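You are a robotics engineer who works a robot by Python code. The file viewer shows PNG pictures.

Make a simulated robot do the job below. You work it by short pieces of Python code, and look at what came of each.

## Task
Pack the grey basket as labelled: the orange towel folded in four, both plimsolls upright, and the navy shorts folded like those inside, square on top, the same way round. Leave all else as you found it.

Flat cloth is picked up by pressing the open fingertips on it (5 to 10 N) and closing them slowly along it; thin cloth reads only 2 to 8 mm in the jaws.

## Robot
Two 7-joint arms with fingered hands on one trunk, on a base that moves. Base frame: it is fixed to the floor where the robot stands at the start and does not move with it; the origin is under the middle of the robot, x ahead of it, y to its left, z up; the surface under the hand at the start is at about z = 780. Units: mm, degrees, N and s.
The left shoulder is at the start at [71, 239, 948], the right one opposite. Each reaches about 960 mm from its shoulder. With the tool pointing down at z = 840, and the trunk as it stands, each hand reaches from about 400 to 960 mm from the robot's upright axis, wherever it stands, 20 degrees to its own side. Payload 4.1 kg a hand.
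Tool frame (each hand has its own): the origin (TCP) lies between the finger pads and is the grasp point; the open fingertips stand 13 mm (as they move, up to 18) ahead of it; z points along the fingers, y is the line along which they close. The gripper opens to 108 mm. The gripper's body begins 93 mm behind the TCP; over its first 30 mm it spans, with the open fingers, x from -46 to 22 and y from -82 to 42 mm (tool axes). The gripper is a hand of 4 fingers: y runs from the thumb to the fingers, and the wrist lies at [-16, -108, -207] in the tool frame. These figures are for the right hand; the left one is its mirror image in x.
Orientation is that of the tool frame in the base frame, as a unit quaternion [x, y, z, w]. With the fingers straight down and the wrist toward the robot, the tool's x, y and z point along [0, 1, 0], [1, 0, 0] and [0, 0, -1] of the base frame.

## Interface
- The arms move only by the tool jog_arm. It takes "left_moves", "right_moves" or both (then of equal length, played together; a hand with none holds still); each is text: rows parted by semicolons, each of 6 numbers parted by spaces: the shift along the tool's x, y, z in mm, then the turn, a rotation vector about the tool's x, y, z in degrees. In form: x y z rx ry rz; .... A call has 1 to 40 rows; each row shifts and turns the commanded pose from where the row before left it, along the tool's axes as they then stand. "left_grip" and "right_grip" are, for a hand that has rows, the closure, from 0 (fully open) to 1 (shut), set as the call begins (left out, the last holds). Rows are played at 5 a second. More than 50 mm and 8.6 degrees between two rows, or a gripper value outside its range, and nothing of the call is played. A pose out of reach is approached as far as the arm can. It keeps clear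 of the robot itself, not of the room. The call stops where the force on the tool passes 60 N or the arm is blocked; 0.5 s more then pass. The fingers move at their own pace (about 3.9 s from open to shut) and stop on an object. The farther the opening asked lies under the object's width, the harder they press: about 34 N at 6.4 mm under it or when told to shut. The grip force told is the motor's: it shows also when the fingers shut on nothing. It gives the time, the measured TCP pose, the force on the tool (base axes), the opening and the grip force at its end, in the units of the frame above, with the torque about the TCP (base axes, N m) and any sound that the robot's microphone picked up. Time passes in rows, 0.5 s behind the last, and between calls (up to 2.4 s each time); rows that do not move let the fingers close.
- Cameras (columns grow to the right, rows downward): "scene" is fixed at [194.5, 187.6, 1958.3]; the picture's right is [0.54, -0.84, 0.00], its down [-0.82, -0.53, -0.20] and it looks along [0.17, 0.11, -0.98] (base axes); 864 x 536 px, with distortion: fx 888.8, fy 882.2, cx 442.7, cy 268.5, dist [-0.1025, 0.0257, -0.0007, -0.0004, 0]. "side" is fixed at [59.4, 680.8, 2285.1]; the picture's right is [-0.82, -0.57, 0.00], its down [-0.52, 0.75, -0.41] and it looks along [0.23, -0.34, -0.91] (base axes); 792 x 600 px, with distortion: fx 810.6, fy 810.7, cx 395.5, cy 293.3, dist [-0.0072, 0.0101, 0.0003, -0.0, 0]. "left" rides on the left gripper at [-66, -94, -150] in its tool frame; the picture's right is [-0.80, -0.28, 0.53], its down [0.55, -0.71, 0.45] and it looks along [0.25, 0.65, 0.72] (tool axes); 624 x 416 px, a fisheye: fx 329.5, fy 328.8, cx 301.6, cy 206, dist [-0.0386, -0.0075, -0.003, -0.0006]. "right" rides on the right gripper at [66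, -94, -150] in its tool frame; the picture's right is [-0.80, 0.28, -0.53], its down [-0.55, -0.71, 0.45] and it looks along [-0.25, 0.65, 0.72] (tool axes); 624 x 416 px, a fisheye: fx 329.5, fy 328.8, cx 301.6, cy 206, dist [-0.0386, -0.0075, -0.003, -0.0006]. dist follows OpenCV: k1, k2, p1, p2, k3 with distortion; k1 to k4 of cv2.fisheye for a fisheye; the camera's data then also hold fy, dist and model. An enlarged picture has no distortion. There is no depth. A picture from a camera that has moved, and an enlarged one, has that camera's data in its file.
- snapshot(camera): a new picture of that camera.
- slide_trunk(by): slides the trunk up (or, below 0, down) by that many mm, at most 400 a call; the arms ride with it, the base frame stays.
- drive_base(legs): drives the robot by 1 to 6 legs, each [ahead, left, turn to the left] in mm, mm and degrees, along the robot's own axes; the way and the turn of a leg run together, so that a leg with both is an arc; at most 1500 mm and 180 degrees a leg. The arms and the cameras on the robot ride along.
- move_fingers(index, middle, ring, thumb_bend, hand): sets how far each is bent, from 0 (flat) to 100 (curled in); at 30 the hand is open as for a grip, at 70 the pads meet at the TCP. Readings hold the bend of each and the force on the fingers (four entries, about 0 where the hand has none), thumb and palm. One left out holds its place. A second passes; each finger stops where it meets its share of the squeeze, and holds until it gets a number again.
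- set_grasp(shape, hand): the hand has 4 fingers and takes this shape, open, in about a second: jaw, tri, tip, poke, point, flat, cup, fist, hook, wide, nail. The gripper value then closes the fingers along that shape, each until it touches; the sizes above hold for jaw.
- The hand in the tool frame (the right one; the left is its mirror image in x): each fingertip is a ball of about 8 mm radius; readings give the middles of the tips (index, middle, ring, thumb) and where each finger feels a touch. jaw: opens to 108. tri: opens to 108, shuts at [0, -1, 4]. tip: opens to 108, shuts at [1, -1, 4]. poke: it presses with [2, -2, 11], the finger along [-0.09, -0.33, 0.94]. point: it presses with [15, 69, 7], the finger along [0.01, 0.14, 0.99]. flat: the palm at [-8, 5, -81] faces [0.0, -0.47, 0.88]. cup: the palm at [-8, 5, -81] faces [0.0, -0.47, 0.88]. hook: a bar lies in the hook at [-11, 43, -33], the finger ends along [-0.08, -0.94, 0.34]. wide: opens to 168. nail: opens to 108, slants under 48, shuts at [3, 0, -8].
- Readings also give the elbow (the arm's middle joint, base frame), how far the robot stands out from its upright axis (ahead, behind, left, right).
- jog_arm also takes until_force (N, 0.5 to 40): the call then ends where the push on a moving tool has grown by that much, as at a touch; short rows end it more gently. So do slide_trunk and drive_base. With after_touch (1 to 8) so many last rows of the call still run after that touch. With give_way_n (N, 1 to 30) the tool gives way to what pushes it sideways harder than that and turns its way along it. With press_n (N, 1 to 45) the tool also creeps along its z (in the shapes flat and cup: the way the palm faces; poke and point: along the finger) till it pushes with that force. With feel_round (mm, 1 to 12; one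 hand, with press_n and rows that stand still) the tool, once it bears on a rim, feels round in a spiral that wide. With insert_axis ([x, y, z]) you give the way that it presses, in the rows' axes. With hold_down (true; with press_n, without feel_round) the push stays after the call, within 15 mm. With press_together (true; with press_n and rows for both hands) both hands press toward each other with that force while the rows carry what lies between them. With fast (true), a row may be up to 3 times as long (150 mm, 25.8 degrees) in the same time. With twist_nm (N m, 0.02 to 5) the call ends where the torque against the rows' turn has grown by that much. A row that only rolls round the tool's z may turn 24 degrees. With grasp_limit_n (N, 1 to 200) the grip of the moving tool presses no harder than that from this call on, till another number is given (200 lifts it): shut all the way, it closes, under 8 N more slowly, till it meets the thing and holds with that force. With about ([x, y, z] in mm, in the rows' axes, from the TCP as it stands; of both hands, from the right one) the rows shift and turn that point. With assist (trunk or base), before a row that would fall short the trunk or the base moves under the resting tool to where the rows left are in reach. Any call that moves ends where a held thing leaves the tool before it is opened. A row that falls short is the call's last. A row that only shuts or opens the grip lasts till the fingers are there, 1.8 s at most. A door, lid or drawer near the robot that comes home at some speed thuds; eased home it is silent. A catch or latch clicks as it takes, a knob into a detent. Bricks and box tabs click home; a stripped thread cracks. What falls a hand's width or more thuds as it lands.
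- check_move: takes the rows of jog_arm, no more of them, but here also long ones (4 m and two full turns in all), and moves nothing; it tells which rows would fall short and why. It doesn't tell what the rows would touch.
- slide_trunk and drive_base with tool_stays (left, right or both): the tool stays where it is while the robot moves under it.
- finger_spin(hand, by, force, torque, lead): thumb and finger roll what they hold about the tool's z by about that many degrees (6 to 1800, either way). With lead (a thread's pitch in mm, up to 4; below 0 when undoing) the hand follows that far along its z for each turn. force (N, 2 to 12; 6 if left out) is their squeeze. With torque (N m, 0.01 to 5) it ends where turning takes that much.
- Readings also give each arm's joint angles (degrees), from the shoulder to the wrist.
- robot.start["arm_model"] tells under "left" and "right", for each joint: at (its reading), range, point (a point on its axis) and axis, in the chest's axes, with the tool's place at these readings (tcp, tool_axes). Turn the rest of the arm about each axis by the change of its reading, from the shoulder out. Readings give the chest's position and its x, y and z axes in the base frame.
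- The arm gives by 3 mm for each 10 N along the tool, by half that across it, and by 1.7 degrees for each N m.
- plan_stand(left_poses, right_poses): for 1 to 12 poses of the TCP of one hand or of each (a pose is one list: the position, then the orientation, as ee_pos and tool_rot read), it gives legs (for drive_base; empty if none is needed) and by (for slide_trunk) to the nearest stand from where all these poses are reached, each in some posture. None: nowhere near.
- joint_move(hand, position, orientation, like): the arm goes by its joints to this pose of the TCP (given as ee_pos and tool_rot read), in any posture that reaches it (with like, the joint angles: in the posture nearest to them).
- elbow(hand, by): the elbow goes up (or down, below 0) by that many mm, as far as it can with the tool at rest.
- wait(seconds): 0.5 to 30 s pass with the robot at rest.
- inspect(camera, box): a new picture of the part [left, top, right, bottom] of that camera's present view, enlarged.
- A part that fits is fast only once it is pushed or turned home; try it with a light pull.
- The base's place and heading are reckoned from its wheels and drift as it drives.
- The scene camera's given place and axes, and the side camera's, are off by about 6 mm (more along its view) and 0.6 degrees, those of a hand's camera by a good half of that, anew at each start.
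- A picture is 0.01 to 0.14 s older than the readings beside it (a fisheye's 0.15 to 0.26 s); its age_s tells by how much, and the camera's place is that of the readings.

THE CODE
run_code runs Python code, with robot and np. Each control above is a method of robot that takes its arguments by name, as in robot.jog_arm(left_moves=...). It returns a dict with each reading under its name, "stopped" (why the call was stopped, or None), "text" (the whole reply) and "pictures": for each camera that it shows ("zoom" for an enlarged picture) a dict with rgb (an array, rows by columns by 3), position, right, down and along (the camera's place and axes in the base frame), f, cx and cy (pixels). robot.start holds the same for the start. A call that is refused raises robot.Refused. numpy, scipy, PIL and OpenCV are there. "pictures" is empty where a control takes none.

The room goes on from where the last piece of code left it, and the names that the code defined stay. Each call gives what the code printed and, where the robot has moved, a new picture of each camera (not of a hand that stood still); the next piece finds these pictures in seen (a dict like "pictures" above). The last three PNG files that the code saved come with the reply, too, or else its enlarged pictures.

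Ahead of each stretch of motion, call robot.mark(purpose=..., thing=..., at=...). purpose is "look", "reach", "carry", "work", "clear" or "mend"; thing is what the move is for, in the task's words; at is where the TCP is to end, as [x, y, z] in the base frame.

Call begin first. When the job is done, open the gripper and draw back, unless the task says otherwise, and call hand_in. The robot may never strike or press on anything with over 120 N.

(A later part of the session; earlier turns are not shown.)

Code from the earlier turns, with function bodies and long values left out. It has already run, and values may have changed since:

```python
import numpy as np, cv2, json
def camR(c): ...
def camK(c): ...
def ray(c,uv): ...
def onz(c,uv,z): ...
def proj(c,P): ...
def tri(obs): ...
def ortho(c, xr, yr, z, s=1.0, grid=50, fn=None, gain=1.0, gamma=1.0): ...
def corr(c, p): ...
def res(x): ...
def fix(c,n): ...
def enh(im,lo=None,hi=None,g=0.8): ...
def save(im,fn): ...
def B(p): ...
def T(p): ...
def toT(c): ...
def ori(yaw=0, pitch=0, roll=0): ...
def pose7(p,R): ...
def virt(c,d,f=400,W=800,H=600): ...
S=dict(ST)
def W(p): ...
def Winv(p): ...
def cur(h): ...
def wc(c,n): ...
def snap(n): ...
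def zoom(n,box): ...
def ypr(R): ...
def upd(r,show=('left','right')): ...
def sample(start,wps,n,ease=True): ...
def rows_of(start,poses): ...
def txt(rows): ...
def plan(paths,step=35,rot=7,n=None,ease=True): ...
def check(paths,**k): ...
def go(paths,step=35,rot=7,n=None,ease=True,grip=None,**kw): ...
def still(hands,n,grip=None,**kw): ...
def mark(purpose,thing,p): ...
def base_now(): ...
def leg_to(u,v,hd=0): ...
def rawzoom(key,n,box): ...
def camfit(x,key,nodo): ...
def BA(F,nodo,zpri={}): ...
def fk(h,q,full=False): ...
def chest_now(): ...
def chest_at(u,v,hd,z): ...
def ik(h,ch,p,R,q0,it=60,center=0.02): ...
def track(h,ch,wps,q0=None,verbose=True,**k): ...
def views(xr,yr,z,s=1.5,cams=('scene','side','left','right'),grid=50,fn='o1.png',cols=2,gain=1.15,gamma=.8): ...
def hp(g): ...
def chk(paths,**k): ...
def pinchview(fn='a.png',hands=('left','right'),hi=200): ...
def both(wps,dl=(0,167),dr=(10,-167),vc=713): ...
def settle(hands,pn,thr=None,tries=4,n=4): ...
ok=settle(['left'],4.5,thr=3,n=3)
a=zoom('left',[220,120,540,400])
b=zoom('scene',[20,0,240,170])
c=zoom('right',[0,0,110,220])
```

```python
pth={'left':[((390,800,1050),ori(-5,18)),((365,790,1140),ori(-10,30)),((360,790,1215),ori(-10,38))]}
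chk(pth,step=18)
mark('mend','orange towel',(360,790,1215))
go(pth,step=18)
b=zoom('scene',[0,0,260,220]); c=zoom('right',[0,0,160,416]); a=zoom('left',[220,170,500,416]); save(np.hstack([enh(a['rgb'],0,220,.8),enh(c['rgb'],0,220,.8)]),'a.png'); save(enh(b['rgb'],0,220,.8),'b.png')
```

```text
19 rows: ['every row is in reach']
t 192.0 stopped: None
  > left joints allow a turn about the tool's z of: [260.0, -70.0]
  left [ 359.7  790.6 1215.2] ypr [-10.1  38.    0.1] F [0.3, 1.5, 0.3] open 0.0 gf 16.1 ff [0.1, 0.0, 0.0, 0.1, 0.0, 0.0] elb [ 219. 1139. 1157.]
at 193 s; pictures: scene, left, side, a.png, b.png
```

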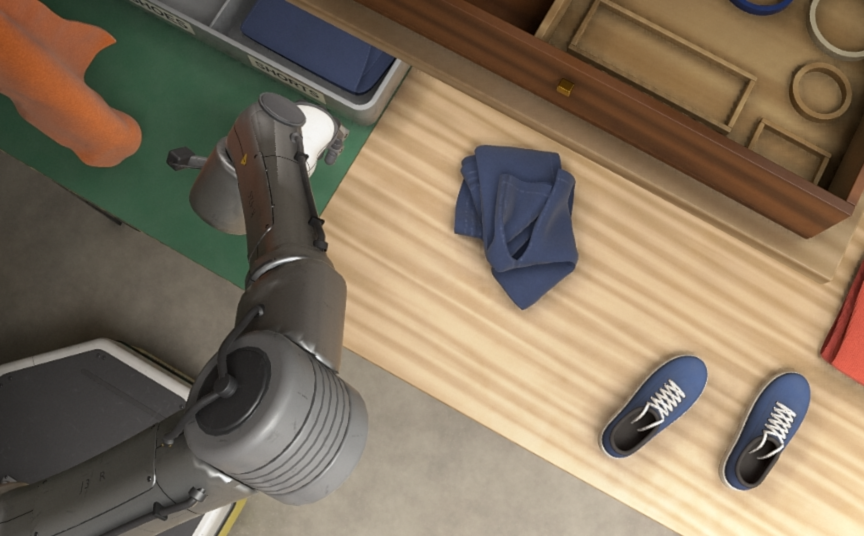

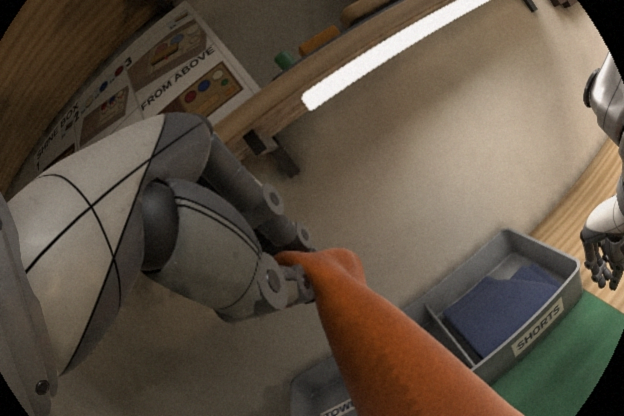

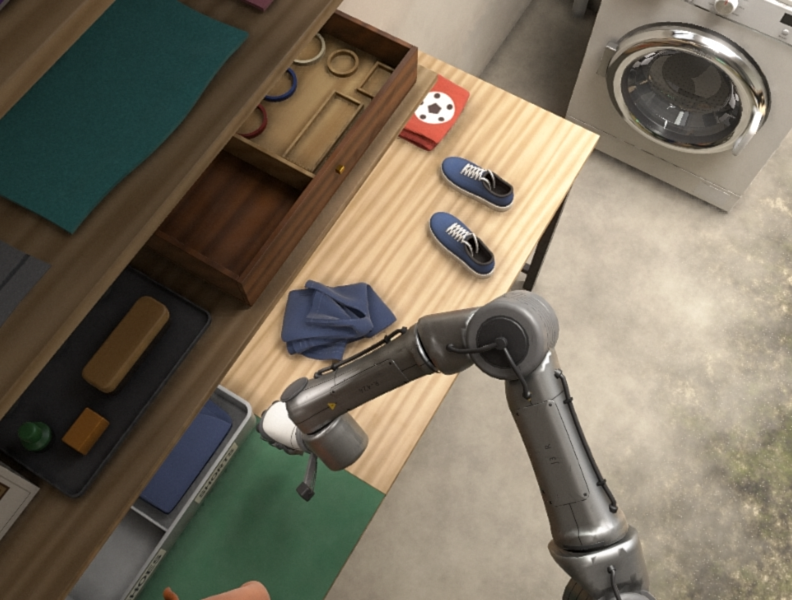

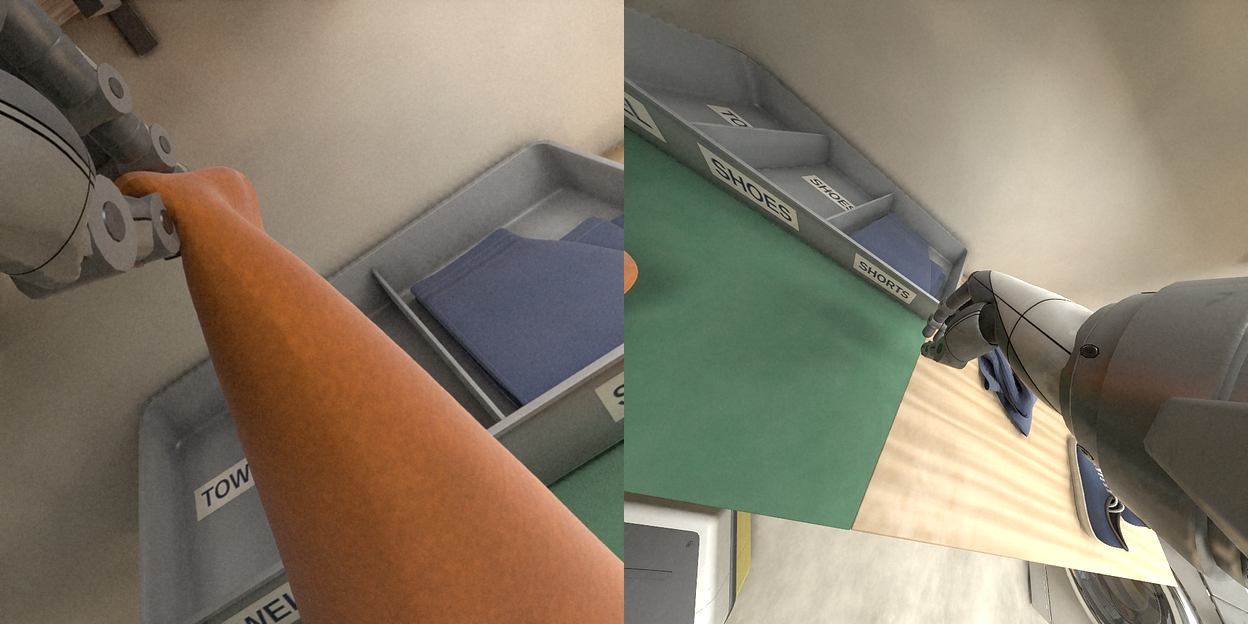

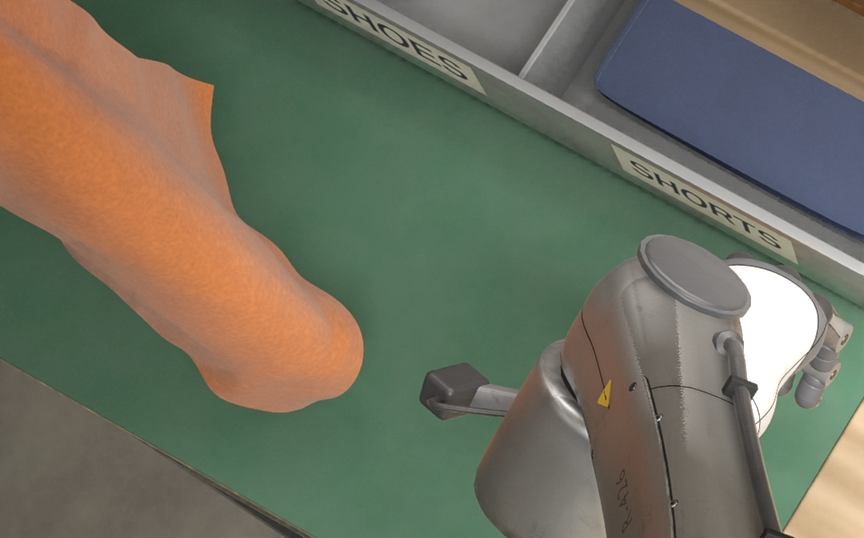

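```python
sc=zoom('scene',[30,0,170,120]); sd=zoom('side',[140,545,290,600]); save(enh(sc['rgb'],0,220,.8),'a.png'); save(enh(sd['rgb'],0,220,.8),'b.png')
print(tri([(snap('scene'),(116,41)),(snap('side'),(166,588))]))
br=zoom('left',[150,0,624,200]); save(enh(br['rgb'],0,200,.7),'c.png')
cl_hi=snap('left')
```

```text
(array([449.1, 786. , 906.1]), [10.1, 10.1])
at 197 s; pictures: a.png, b.png, c.png
```

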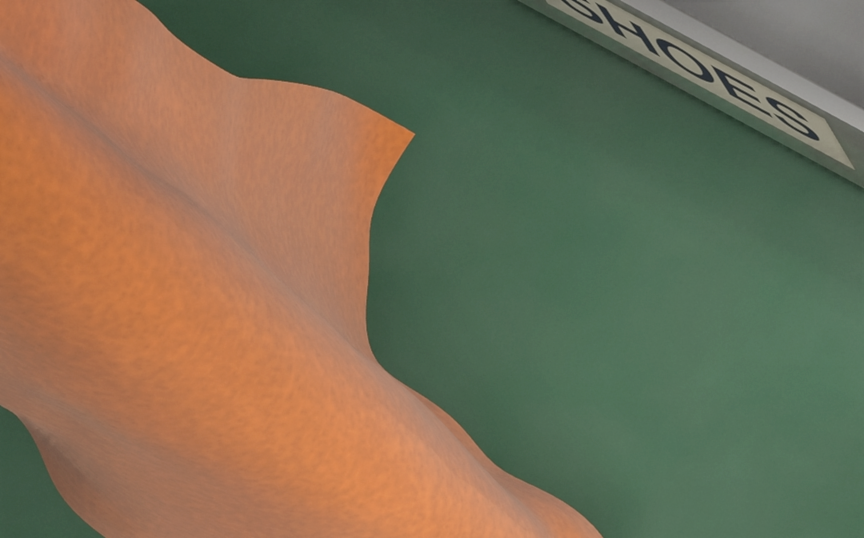

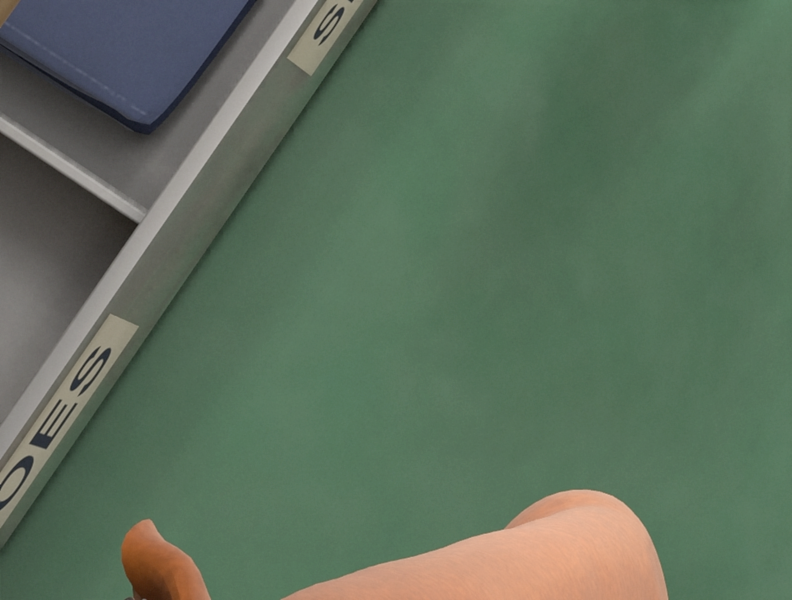

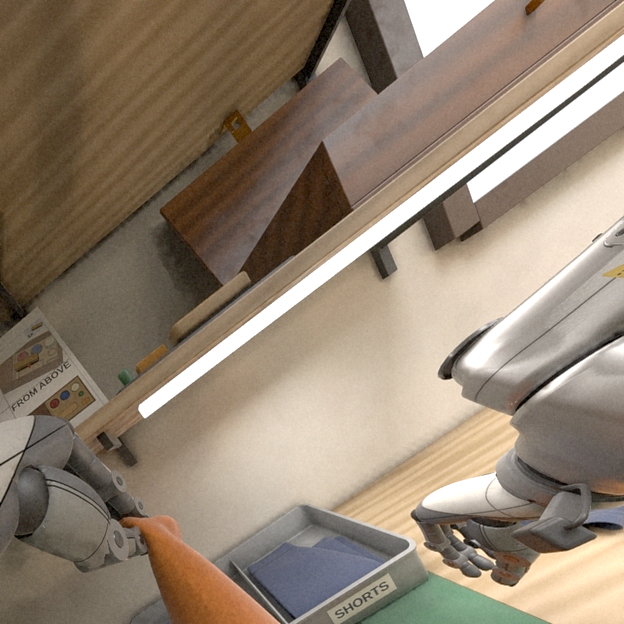

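```python
import inspect as _insp
print(cur('left')); print(cur('right')); print(base_now())
print(S.keys())
```

```text
(array([ 359.7,  790.6, 1215.2]), array([[ 0.2,  0.8,  0.6],
       [ 1. , -0.1, -0.1],
       [ 0. ,  0.6, -0.8]]))
(array([430.1, 489.8, 886.2]), array([[-0.,  1., -0.],
       [ 1.,  0., -0.],
       [-0., -0., -1.]]))
(np.float64(-212.03771219818842), np.float64(726.4706470240741), np.float64(-0.18693486929051162))
dict_keys(['stopped', 'text', 'clock', 'left_ee_pos', 'left_tool_rot', 'left_force', 'left_wrist_torque', 'left_opening', 'left_finger_force', 'left_shape', 'left_bend', 'left_finger forces', 'left_fingertips', 'left_joint angles', 'left_elbow', 'right_ee_pos', 'right_tool_rot', 'right_force', 'right_wrist_torque', 'right_opening', 'right_finger_force', 'right_shape', 'right_bend', 'right_finger forces', 'right_fingertips', 'right_joint angles', 'right_elbow', 'trunk travel left (down, up)', 'robot x, y, heading', 'stands out', 'chest position', 'chest axes', 'arm_model', "left joints allow a turn about the tool's z of", "right joints allow a turn about the tool's z of", 'left_mean force', 'right_mean force', 'stopped in row 8 (right hand)', 'stopped in row 5 (right hand)', 'stopped in row 3 (left hand)', 'left_touch'])
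at 197 s; pictures: none, as the robot has not moved
```

```python
from PIL import Image
cs={n:snap(n) for n in ['scene','side','left','right']}
print({k:list(v.keys()) for k,v in cs.items()})
def tile(ims,cols=2):
    h=max(i.shape[0] for i in ims); w=max(i.shape[1] for i in ims)
    rows=(len(ims)+cols-1)//cols
    out=np.zeros((rows*h,cols*w,3),np.uint8)
    for k,i in enumerate(ims):
        r,c=divmod(k,cols); out[r*h:r*h+i.shape[0],c*w:c*w+i.shape[1]]=i
    return out
Image.fromarray(tile([cs[n]['rgb'] for n in ['scene','side','left','right']])).save('all.png')
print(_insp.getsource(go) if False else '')
```

```text
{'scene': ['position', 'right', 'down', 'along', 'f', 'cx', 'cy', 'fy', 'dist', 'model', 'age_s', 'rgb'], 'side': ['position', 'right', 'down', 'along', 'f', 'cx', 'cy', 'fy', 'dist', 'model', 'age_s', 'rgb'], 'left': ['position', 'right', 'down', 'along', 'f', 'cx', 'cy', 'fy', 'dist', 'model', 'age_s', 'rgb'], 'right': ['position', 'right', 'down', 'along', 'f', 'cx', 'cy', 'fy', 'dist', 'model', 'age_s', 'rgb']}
at 197 s; pictures: all.png
```

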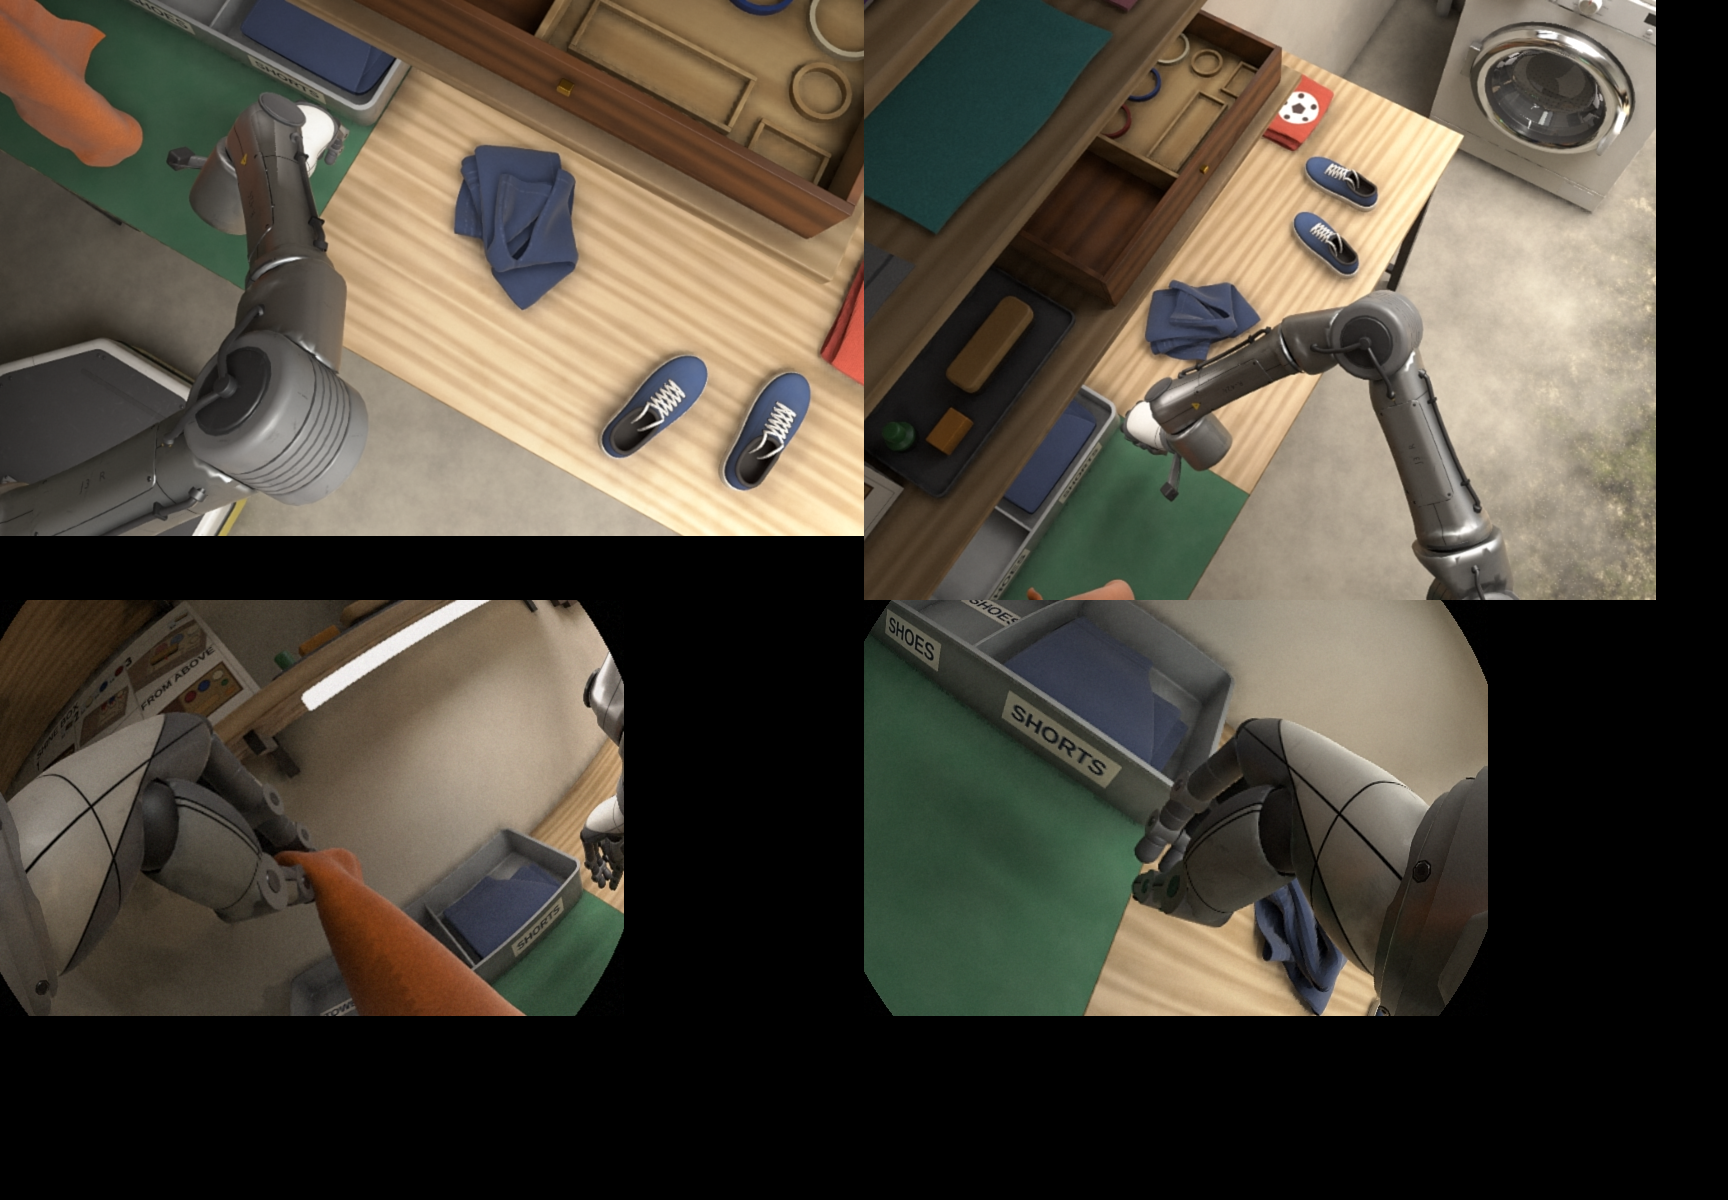

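```python
z1=zoom('scene',[-60,-60,240,200])
z2=zoom('right',[-200,0,250,450])
z3=zoom('left',[250,200,650,600])
z4=zoom('side',[100,500,340,700])
for z in (z1,z2,z3,z4): print(z['rgb'].shape, z['f'], z['cx'], z['cy'])
Image.fromarray(tile([z1['rgb'],z2['rgb'],z3['rgb'],z4['rgb']])).save('all.png')
```

```text
Traceback (most recent call last):
  File "code66", line 1, in <module>
    z1=zoom('scene',[-60,-60,240,200])
  File "code13", line 17, in zoom
    def zoom(n,box): return wc(robot.inspect(camera=n,box=[int(round(b)) for b in box])['pictures']['zoom'],n)
                               ~~~~~~~~~~~~~^^^^^^^^^^^^^^^^^^^^^^^^^^^^^^^^^^^^^^^^^^^
Refused: -60 is not a number from 0 to 864
at 197 s; pictures: none, as the robot has not moved
```

```python
z1=zoom('scene',[0,0,240,200])
z2=zoom('right',[0,0,300,416])
z3=zoom('left',[250,150,624,416])
z4=zoom('side',[100,450,340,600])
for z in (z1,z2,z3,z4): print(z['rgb'].shape, z['f'], z['cx'], z['cy'])
Image.fromarray(tile([z1['rgb'],z2['rgb'],z3['rgb'],z4['rgb']])).save('all.png')
```

```text
(538, 864, 3) 2274.4 1175.2 715.1
(624, 624, 3) 145.5 311.8 311.8
(624, 624, 3) 255.1 76.7 76.7
(600, 792, 3) 2672.2 975.0 -420.9
at 197 s; pictures: all.png
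```

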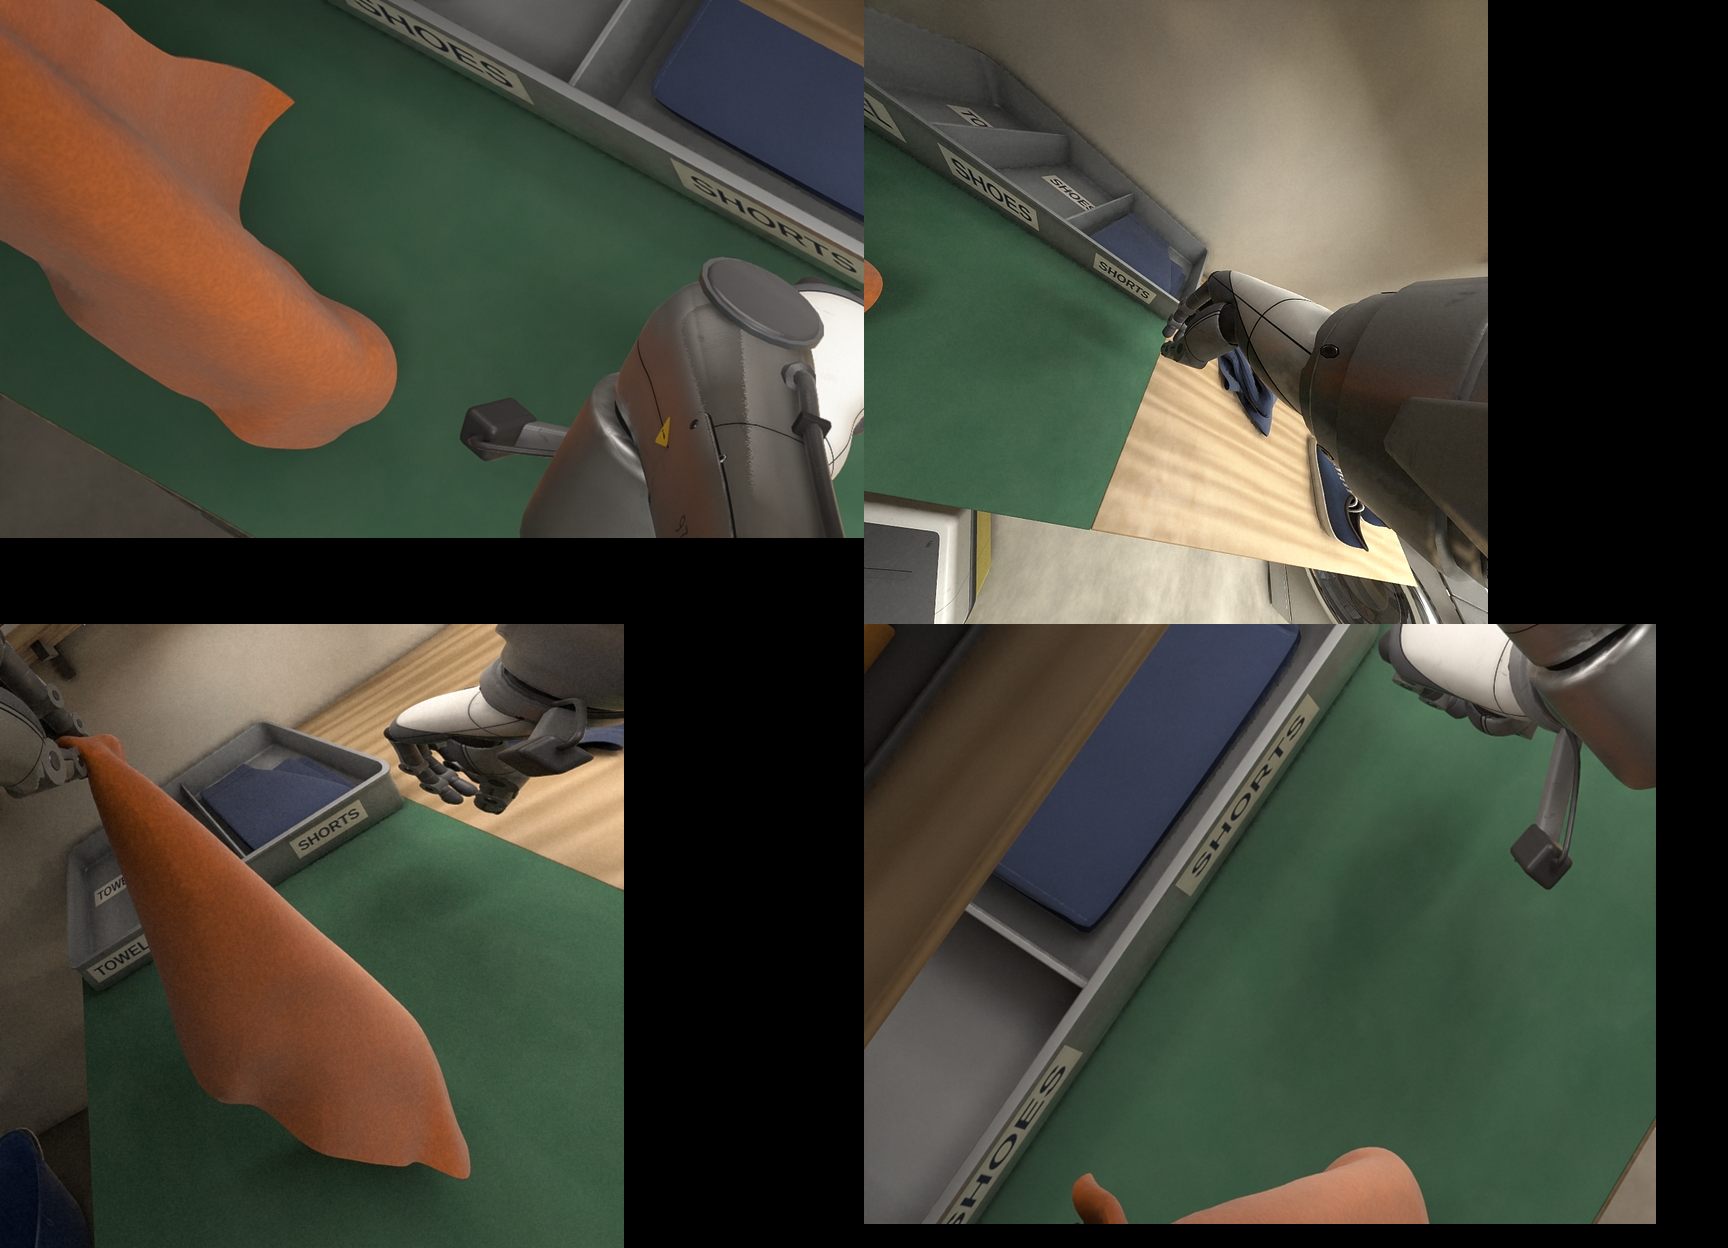

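```python
print(tri([(z1,(294,101)),(z4,(226,550))]))
print(tri([(z1,(397,372)),(z4,(512,524))]))
print(tri([(z1,(397,372)),(z2,(18,285))]))
print(tri([(z4,(512,524)),(z2,(18,285))]))
print(tri([(z3,(465,553)),(z1,(290,448))]))
for z in (790,850,900,950,1000): print(z, onz(z1,(294,101),z), onz(z4,(226,550),z), onz(z3,(465,553),z),onz(z3,(222,476),z))
z5=zoom('side',[130,560,270,600]); z6=zoom('scene',[40,0,160,100]); z7=zoom('left',[330,230,624,416])
Image.fromarray(tile([z5['rgb'],z6['rgb'],z7['rgb']])).save('all.png')
```

```text
(array([438.9, 780.9, 942.2]), [7.9, 7.9])
(array([353.2, 703.5, 855.6]), [0.4, 0.4])
(array([353.6, 695.6, 872.6]), [3.1, 3.1])
(array([355.1, 703.6, 863. ]), [2.8, 2.8])
(array([294.8, 747.4, 816.5]), [0.9, 0.9])
790 [464.7 869.5 790. ] [486.8 793.6 790. ] [300.1 746.7 790. ] [376.5 906.3 790. ]
850 [451.4 833.9 850. ] [471.1 788.9 850. ] [286.2 747.8 850. ] [353.1 887.6 850. ]
900 [440.3 804.2 900. ] [458. 785. 900.] [274.6 748.7 900. ] [333.6 872.  900. ]
950 [429.1 774.5 950. ] [444.9 781.1 950. ] [263.  749.6 950. ] [314.1 856.4 950. ]
1000 [ 418.   744.9 1000. ] [ 431.8  777.1 1000. ] [ 251.4  750.5 1000. ] [ 294.6  840.8 1000. ]
at 197 s; pictures: all.png
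```

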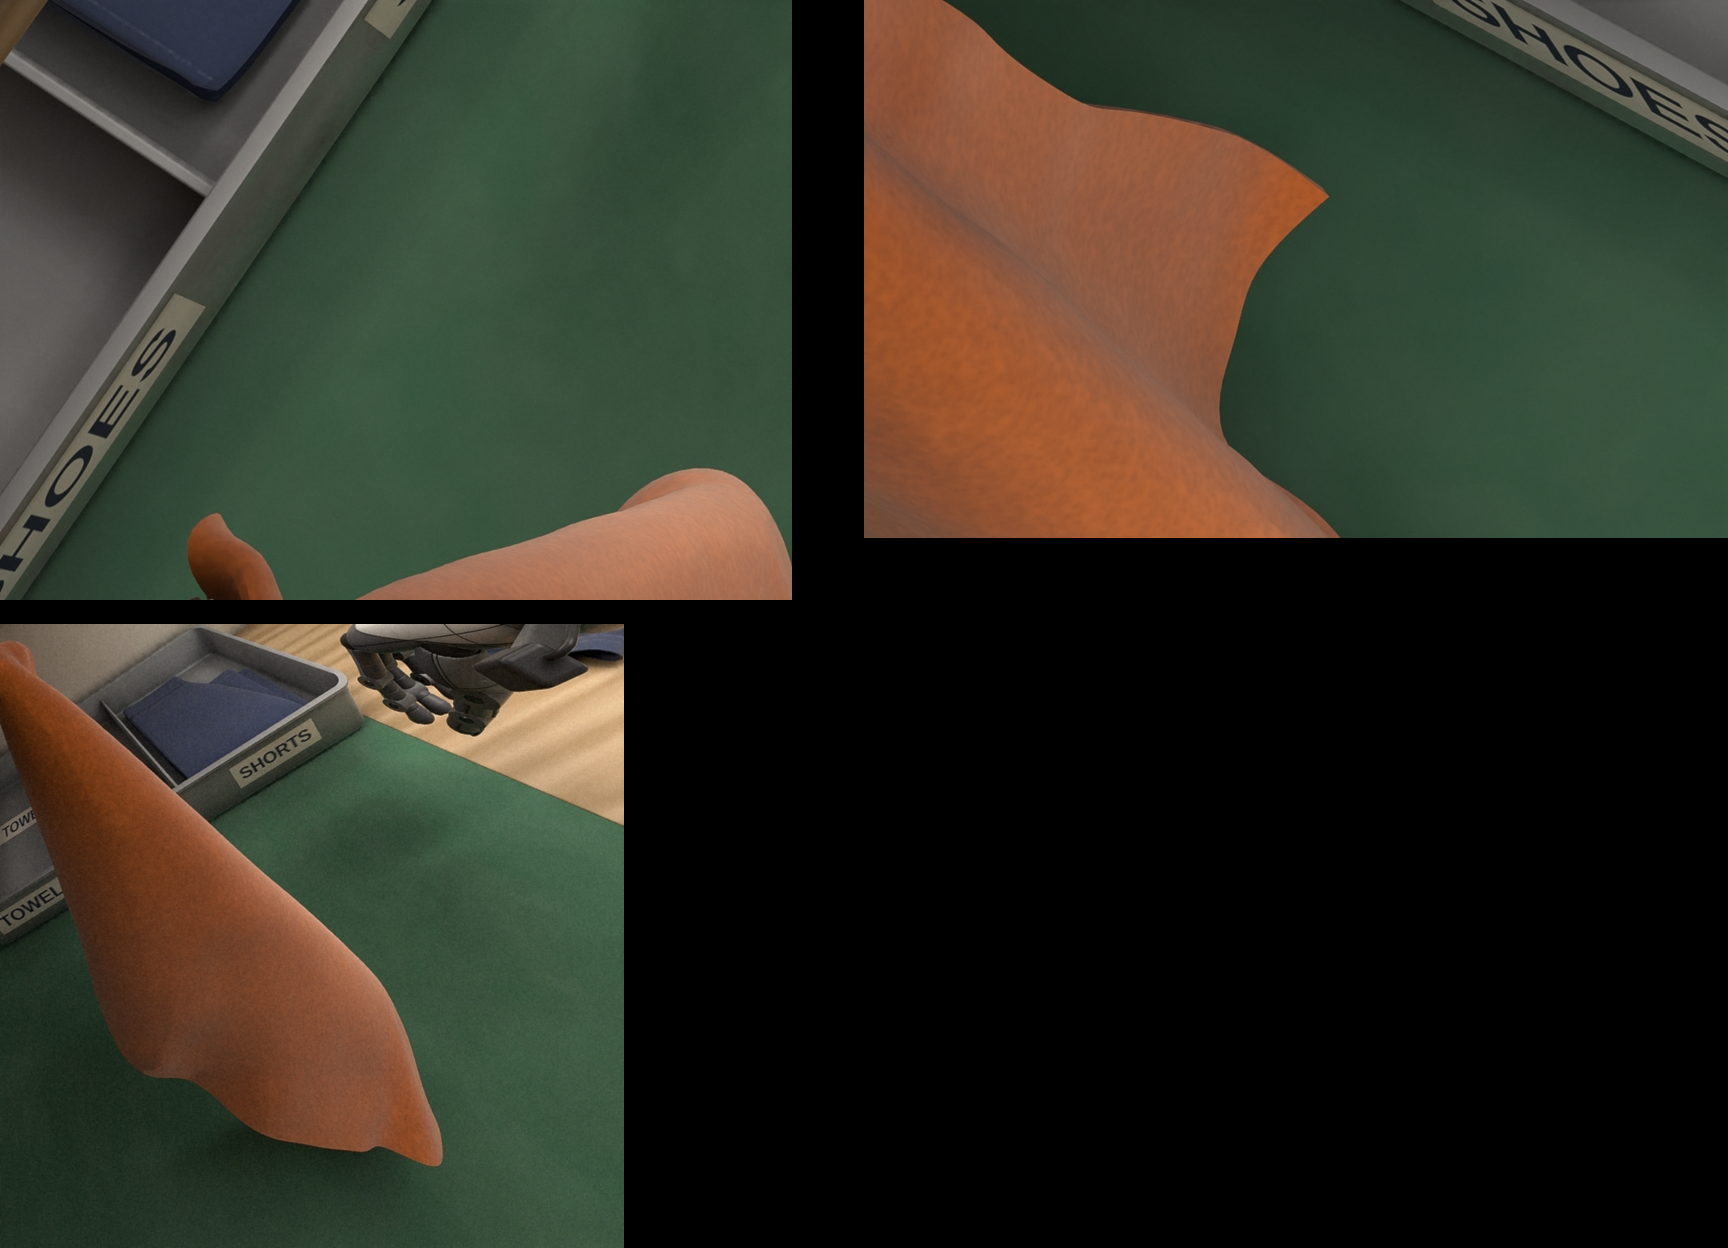

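```python
for h in ('left','right'):
    print(h, np.round(S[h+'_joint angles'],1), S[h+'_elbow'])
    am=robot.start['arm_model'][h]
    print(am if h=='right' else '')
for px in [(294,101),(270,125),(255,150),(243,185),(240,215)]:
    print(px, onz(z1,px,868))
print(ori(0,0,30)); print(ori(0,30,30)); print(ori(30,30,30))
print(S['chest position'],S['chest axes'],S['stands out'])
```

```text
left [  79.3   47.6  -46.   141.3   30.6 -104.8   78.2] [155.0, 1130.0, 1157.0]

right [ 110.6   61.9 -124.1  103.4 -113.1   37.1 -100.5] [135.0, 270.0, 1313.0]
{'at': [106.45, 29.48, -64.21, 78.02, -108.82, 92.77, -110.81], 'range': [[-66.0, 170.0], [-23.0, 147.0], [-147.0, 147.0], [2.0, 144.0], [-164.0, 164.0], [-115.0, 115.0], [-172.0, 172.0]], 'point': [[66.7, -167.8, 0.2], [87.5, -233.2, 26.7], [195.0, -247.2, 64.7], [447.7, -249.1, 159.3], [502.9, -160.8, 195.4], [511.3, 71.9, 216.2], [544.7, 72.0, 172.5]], 'axis': [[-0.001, -0.956, 0.2934], [0.2864, -0.2814, -0.9159], [0.9359, -0.1224, 0.3302], [-0.347, -0.1607, 0.924], [0.253, 0.9327, 0.2573], [-0.7428, 0.3576, -0.566], [0.6069, 0.0027, -0.7948]], 'slides': [False, False, False, False, False, False, False], 'tcp': [620.9, 88.8, 10.0], 'tool_axes': [[0.0003, 1.0, 0.0036], [1.0, -0.0003, 0.0064], [0.0064, 0.0036, -1.0]]}
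(294, 101) [447.4 823.2 868. ]
(270, 125) [430.3 826.6 868. ]
(255, 150) [415.1 825.6 868. ]
(243, 185) [396.2 820.2 868. ]
(240, 215) [382.  812.5 868. ]
[[ 0.   1.   0. ]
 [ 0.9  0.   0.5]
 [ 0.5  0.  -0.9]]
[[-0.2  0.9  0.4]
 [ 0.9  0.   0.5]
 [ 0.4  0.5 -0.8]]
[[-0.6  0.8  0.1]
 [ 0.6  0.4  0.6]
 [ 0.4  0.5 -0.8]]
[-250.2, 696.2, 1128.3] [[0.9988, 0.0492, -0.0042], [-0.0492, 0.9988, 0.0004], [0.0043, -0.0002, 1.0]] [700.0, 290.0, 490.0, 530.0]
at 197 s; pictures: none, as the robot has not moved
```

```python
pl,Rl=cur('left'); pr,Rr=cur('right')
Lp=[((370,790,1225),ori(-55,38,0)),((380,790,1230),ori(-98,38,0))]
Rp=[((420,560,900),ori(0,0,40)),((410,630,915),ori(0,0,70))]
print(chk({'left':Lp,'right':Rp}))
ch=chest_now()
track('left',ch,Lp)
track('right',ch,Rp+[((410,725,905),ori(0,0,70)),((410,600,1000),ori(0,10,40)),((420,520,1050),ori(0,25,0)),((450,520,1000),ori(0,25,0)),((345,520,830),ori(0,45,0))])
```

```text
16 rows: ['every row is in reach']
None
    [ 370  790 1225] q [ 65.  62. -29. 130.  72. -50.  33.] err 0.0 mg 14 elb [ 146. 1235. 1130.]
    [ 380  790 1230] q [ 70.  46. -16.  94. 127. -76. -29.] err 0.0 mg 37 elb [ 209. 1153. 1111.]
    [420 560 900] q [ 102.   68. -125.  101. -102.   -1.  -97.] err 0.0 mg 22 elb [ 141.  237. 1271.]
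    [410 630 915] q [  81.   66. -108.   99.  -99.  -21.  -93.] err 0.0 mg 39 elb [ 149.  218. 1175.]
    [410 725 905] q [  76.   56. -103.  100.  -68.  -21. -127.] err 0.0 mg 44 elb [ 187.  259. 1124.]
    [ 410  600 1000] q [ 119.   68. -142.  114.  -45.  -18. -153.] err 0.0 mg 5 elb [ 117.  253. 1339.]
    [ 420  520 1050] q [ 168.   57. -147.  144.  -19.  -33. -172.] err 542.8 mg 0 elb [ -45.  359. 1516.]
    [ 450  520 1000] q [ 150.   50. -147.  134.  -13.  -38. -172.] err 432.4 mg 0 elb [  59.  391. 1484.]
    [345 520 830] q [ 101.   37. -147.  135.  -19. -109. -172.] err 293.0 mg 0 elb [ 244.  396. 1227.]
at 197 s; pictures: scene, side
```

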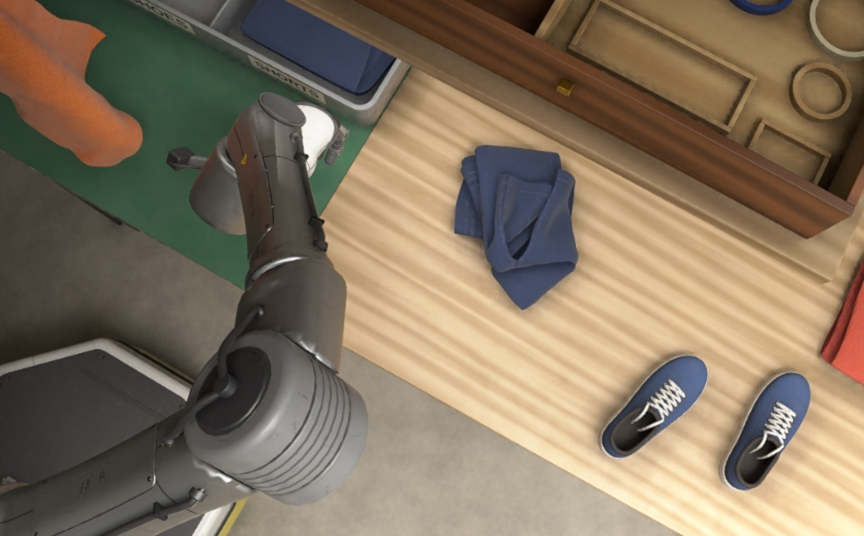

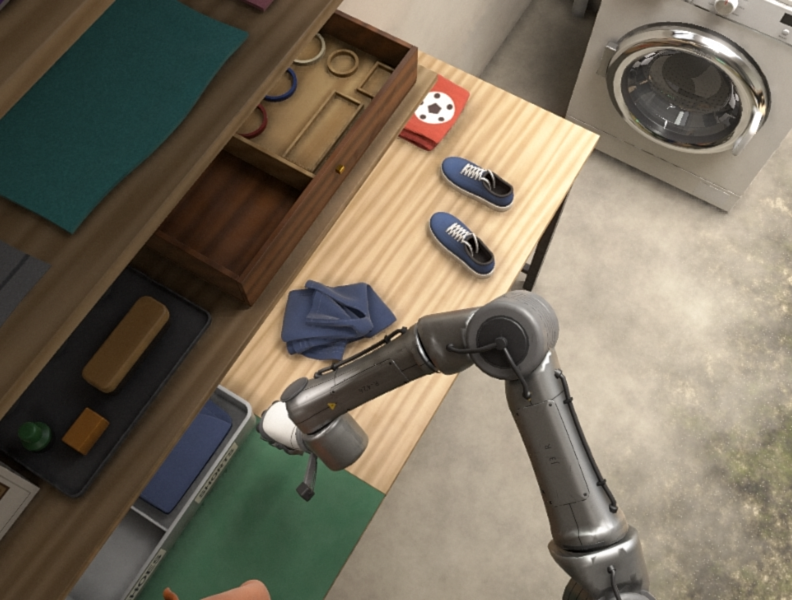

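```python
for roll,yaw in [(70,0),(55,0),(45,0),(55,20),(70,20)]:
    seq=[((420,560,900),ori(yaw/2,0,roll*.6)),((410,630,915),ori(yaw,0,roll)),((410,725,905),ori(yaw,0,roll)),((410,600,1000),ori(yaw/2,10,roll*.5)),((420,560,1050),ori(0,20,-5)),((470,560,1000),ori(0,20,-5)),((345,560,830),ori(0,45,-5))]
    print(roll,yaw); print(chk({'right':seq},n=40))
```

```text
70 0
40 rows: ['every row is in reach']
None
55 0
40 rows: ['every row is in reach']
None
45 0
40 rows: ['every row is in reach']
None
55 20
40 rows: ['every row is in reach']
None
70 20
40 rows: ['every row is in reach']
None
at 197 s; pictures: scene, side
```

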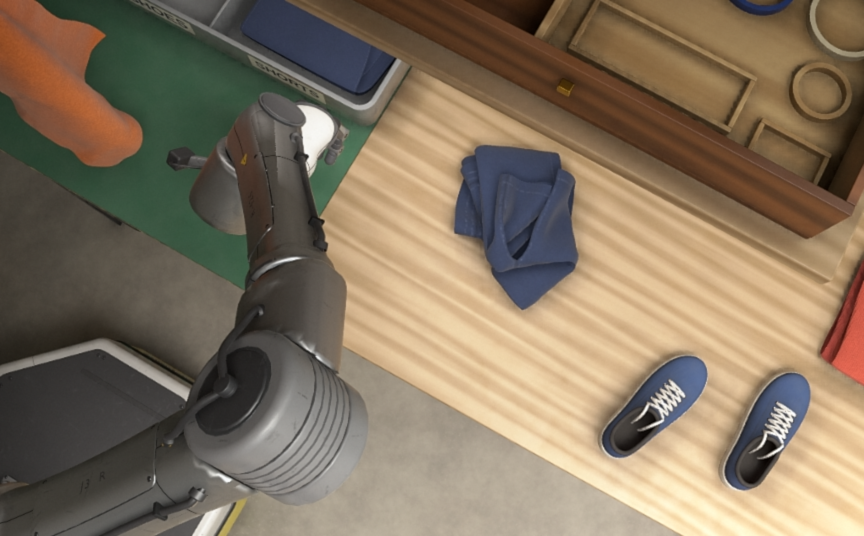

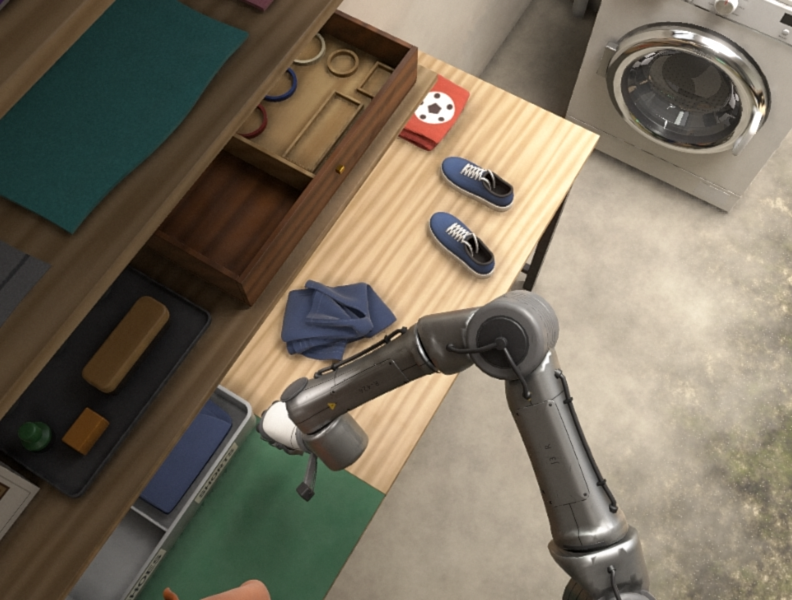

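```python
Lp=[((345,790,1222),ori(-50,38,0)),((335,790,1225),ori(-92,38,0))]
Rp=[((405,550,900),ori(0,0,35)),((380,615,905),ori(0,0,65))]
print(chk({'left':Lp,'right':Rp}))
mark('reach','orange towel',(380,615,905))
r=go({'left':Lp,'right':Rp},rot=6,grip={'right':0.3},grasp_limit_n=16)
print(S['right_joint angles'],S['right_elbow'],S['left_joint angles'])
```

```text
15 rows: ['every row is in reach']
None
t 201.4 stopped: None
  > left joints allow a turn about the tool's z of: [150.0, -220.0]
  > right joints allow a turn about the tool's z of: [360.0, -150.0]
  left [ 334.5  789.6 1225.6] ypr [-92.1  38.2   0.2] F [-0.6, 3.3, 0.0] open 0.0 gf 16.9 ff [0.0, 0.0, 0.0, 0.0, 0.0, 0.0] elb [ 179. 1196. 1100.]
  right [379.5 615.1 905.1] ypr [ 0.2  0.1 65. ] F [1.9, -2.9, -2.5] open 79.2 gf 0.1 ff [0.1, 0.0, 0.1, 0.0, 0.0, 0.0] elb [ 102.  180. 1137.]
[66.6, 72.3, -87.6, 106.4, -107.4, -6.2, -95.4] [87.0, 166.0, 1137.0] [64.9, 52.0, -14.9, 110.3, 122.8, -64.9, -17.9]
at 202 s; pictures: scene, right, left, side
```

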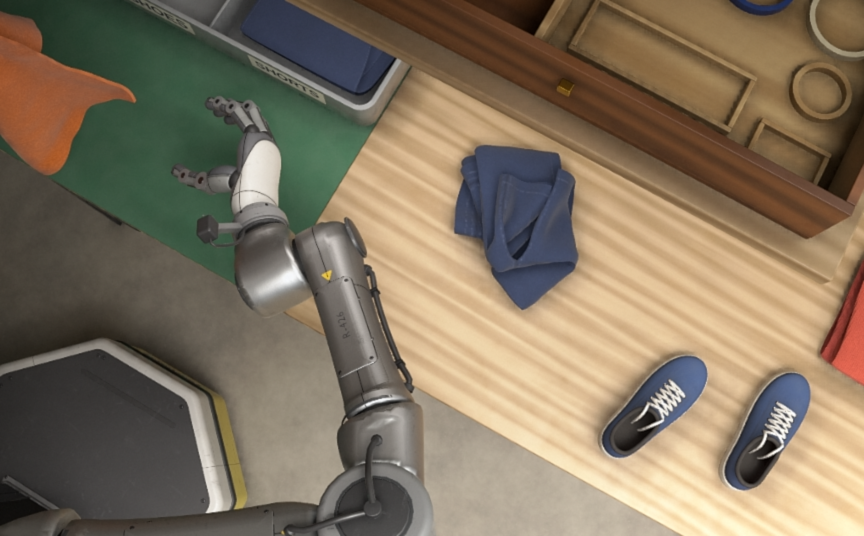

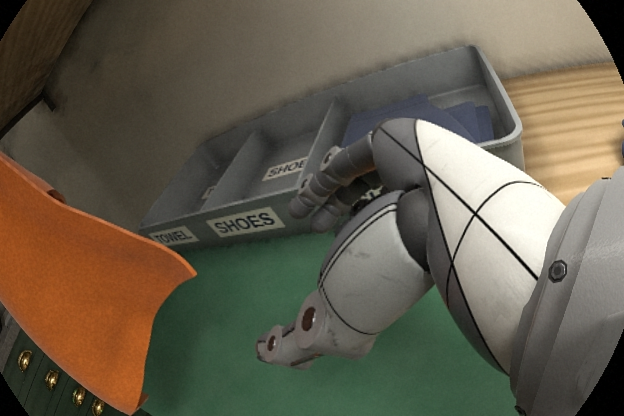

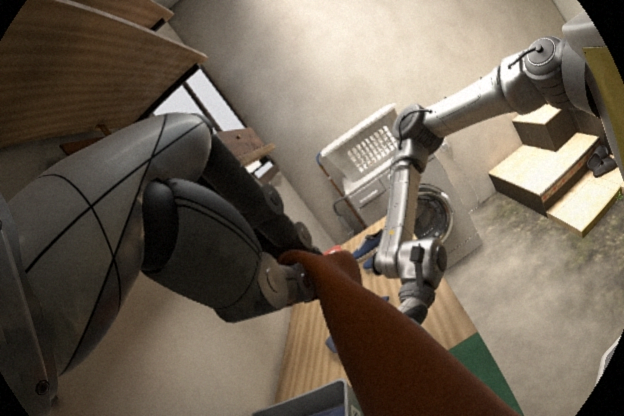

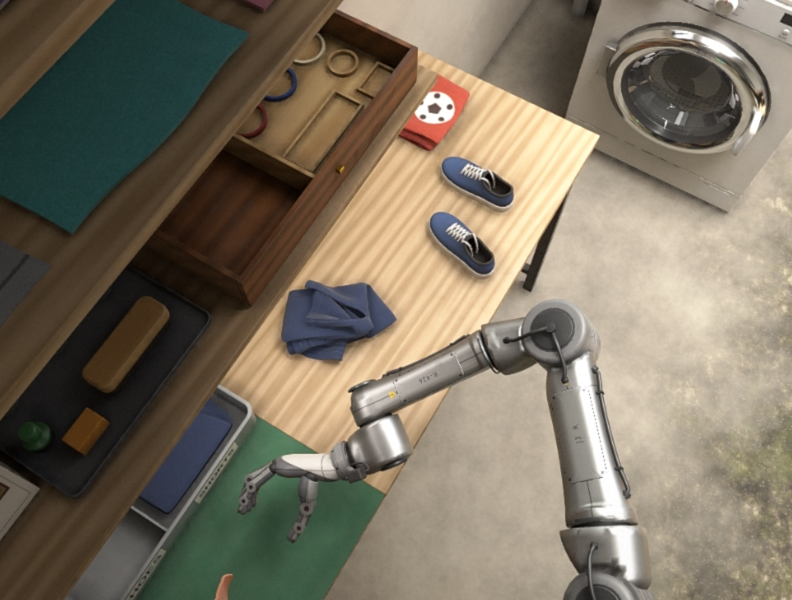

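```python
za=zoom('scene',[0,20,180,190]); zb=zoom('right',[0,130,260,416]); zc=zoom('side',[180,540,280,600])
Image.fromarray(tile([za['rgb'],zb['rgb'],zc['rgb']])).save('all.png')
cs={n:snap(n) for n in ['scene','side','right']}
print(tri([(cs['scene'],(135,102)),(cs['right'],(197,275)),(cs['side'],(232,574))]))
print(tri([(cs['scene'],(135,102)),(cs['right'],(197,275))]))
```

```text
(array([382.4, 715.1, 902.1]), [1.6, 1.4, 0.3])
(array([382.6, 715.8, 901.4]), [1.5, 1.5])
at 202 s; pictures: all.png
```

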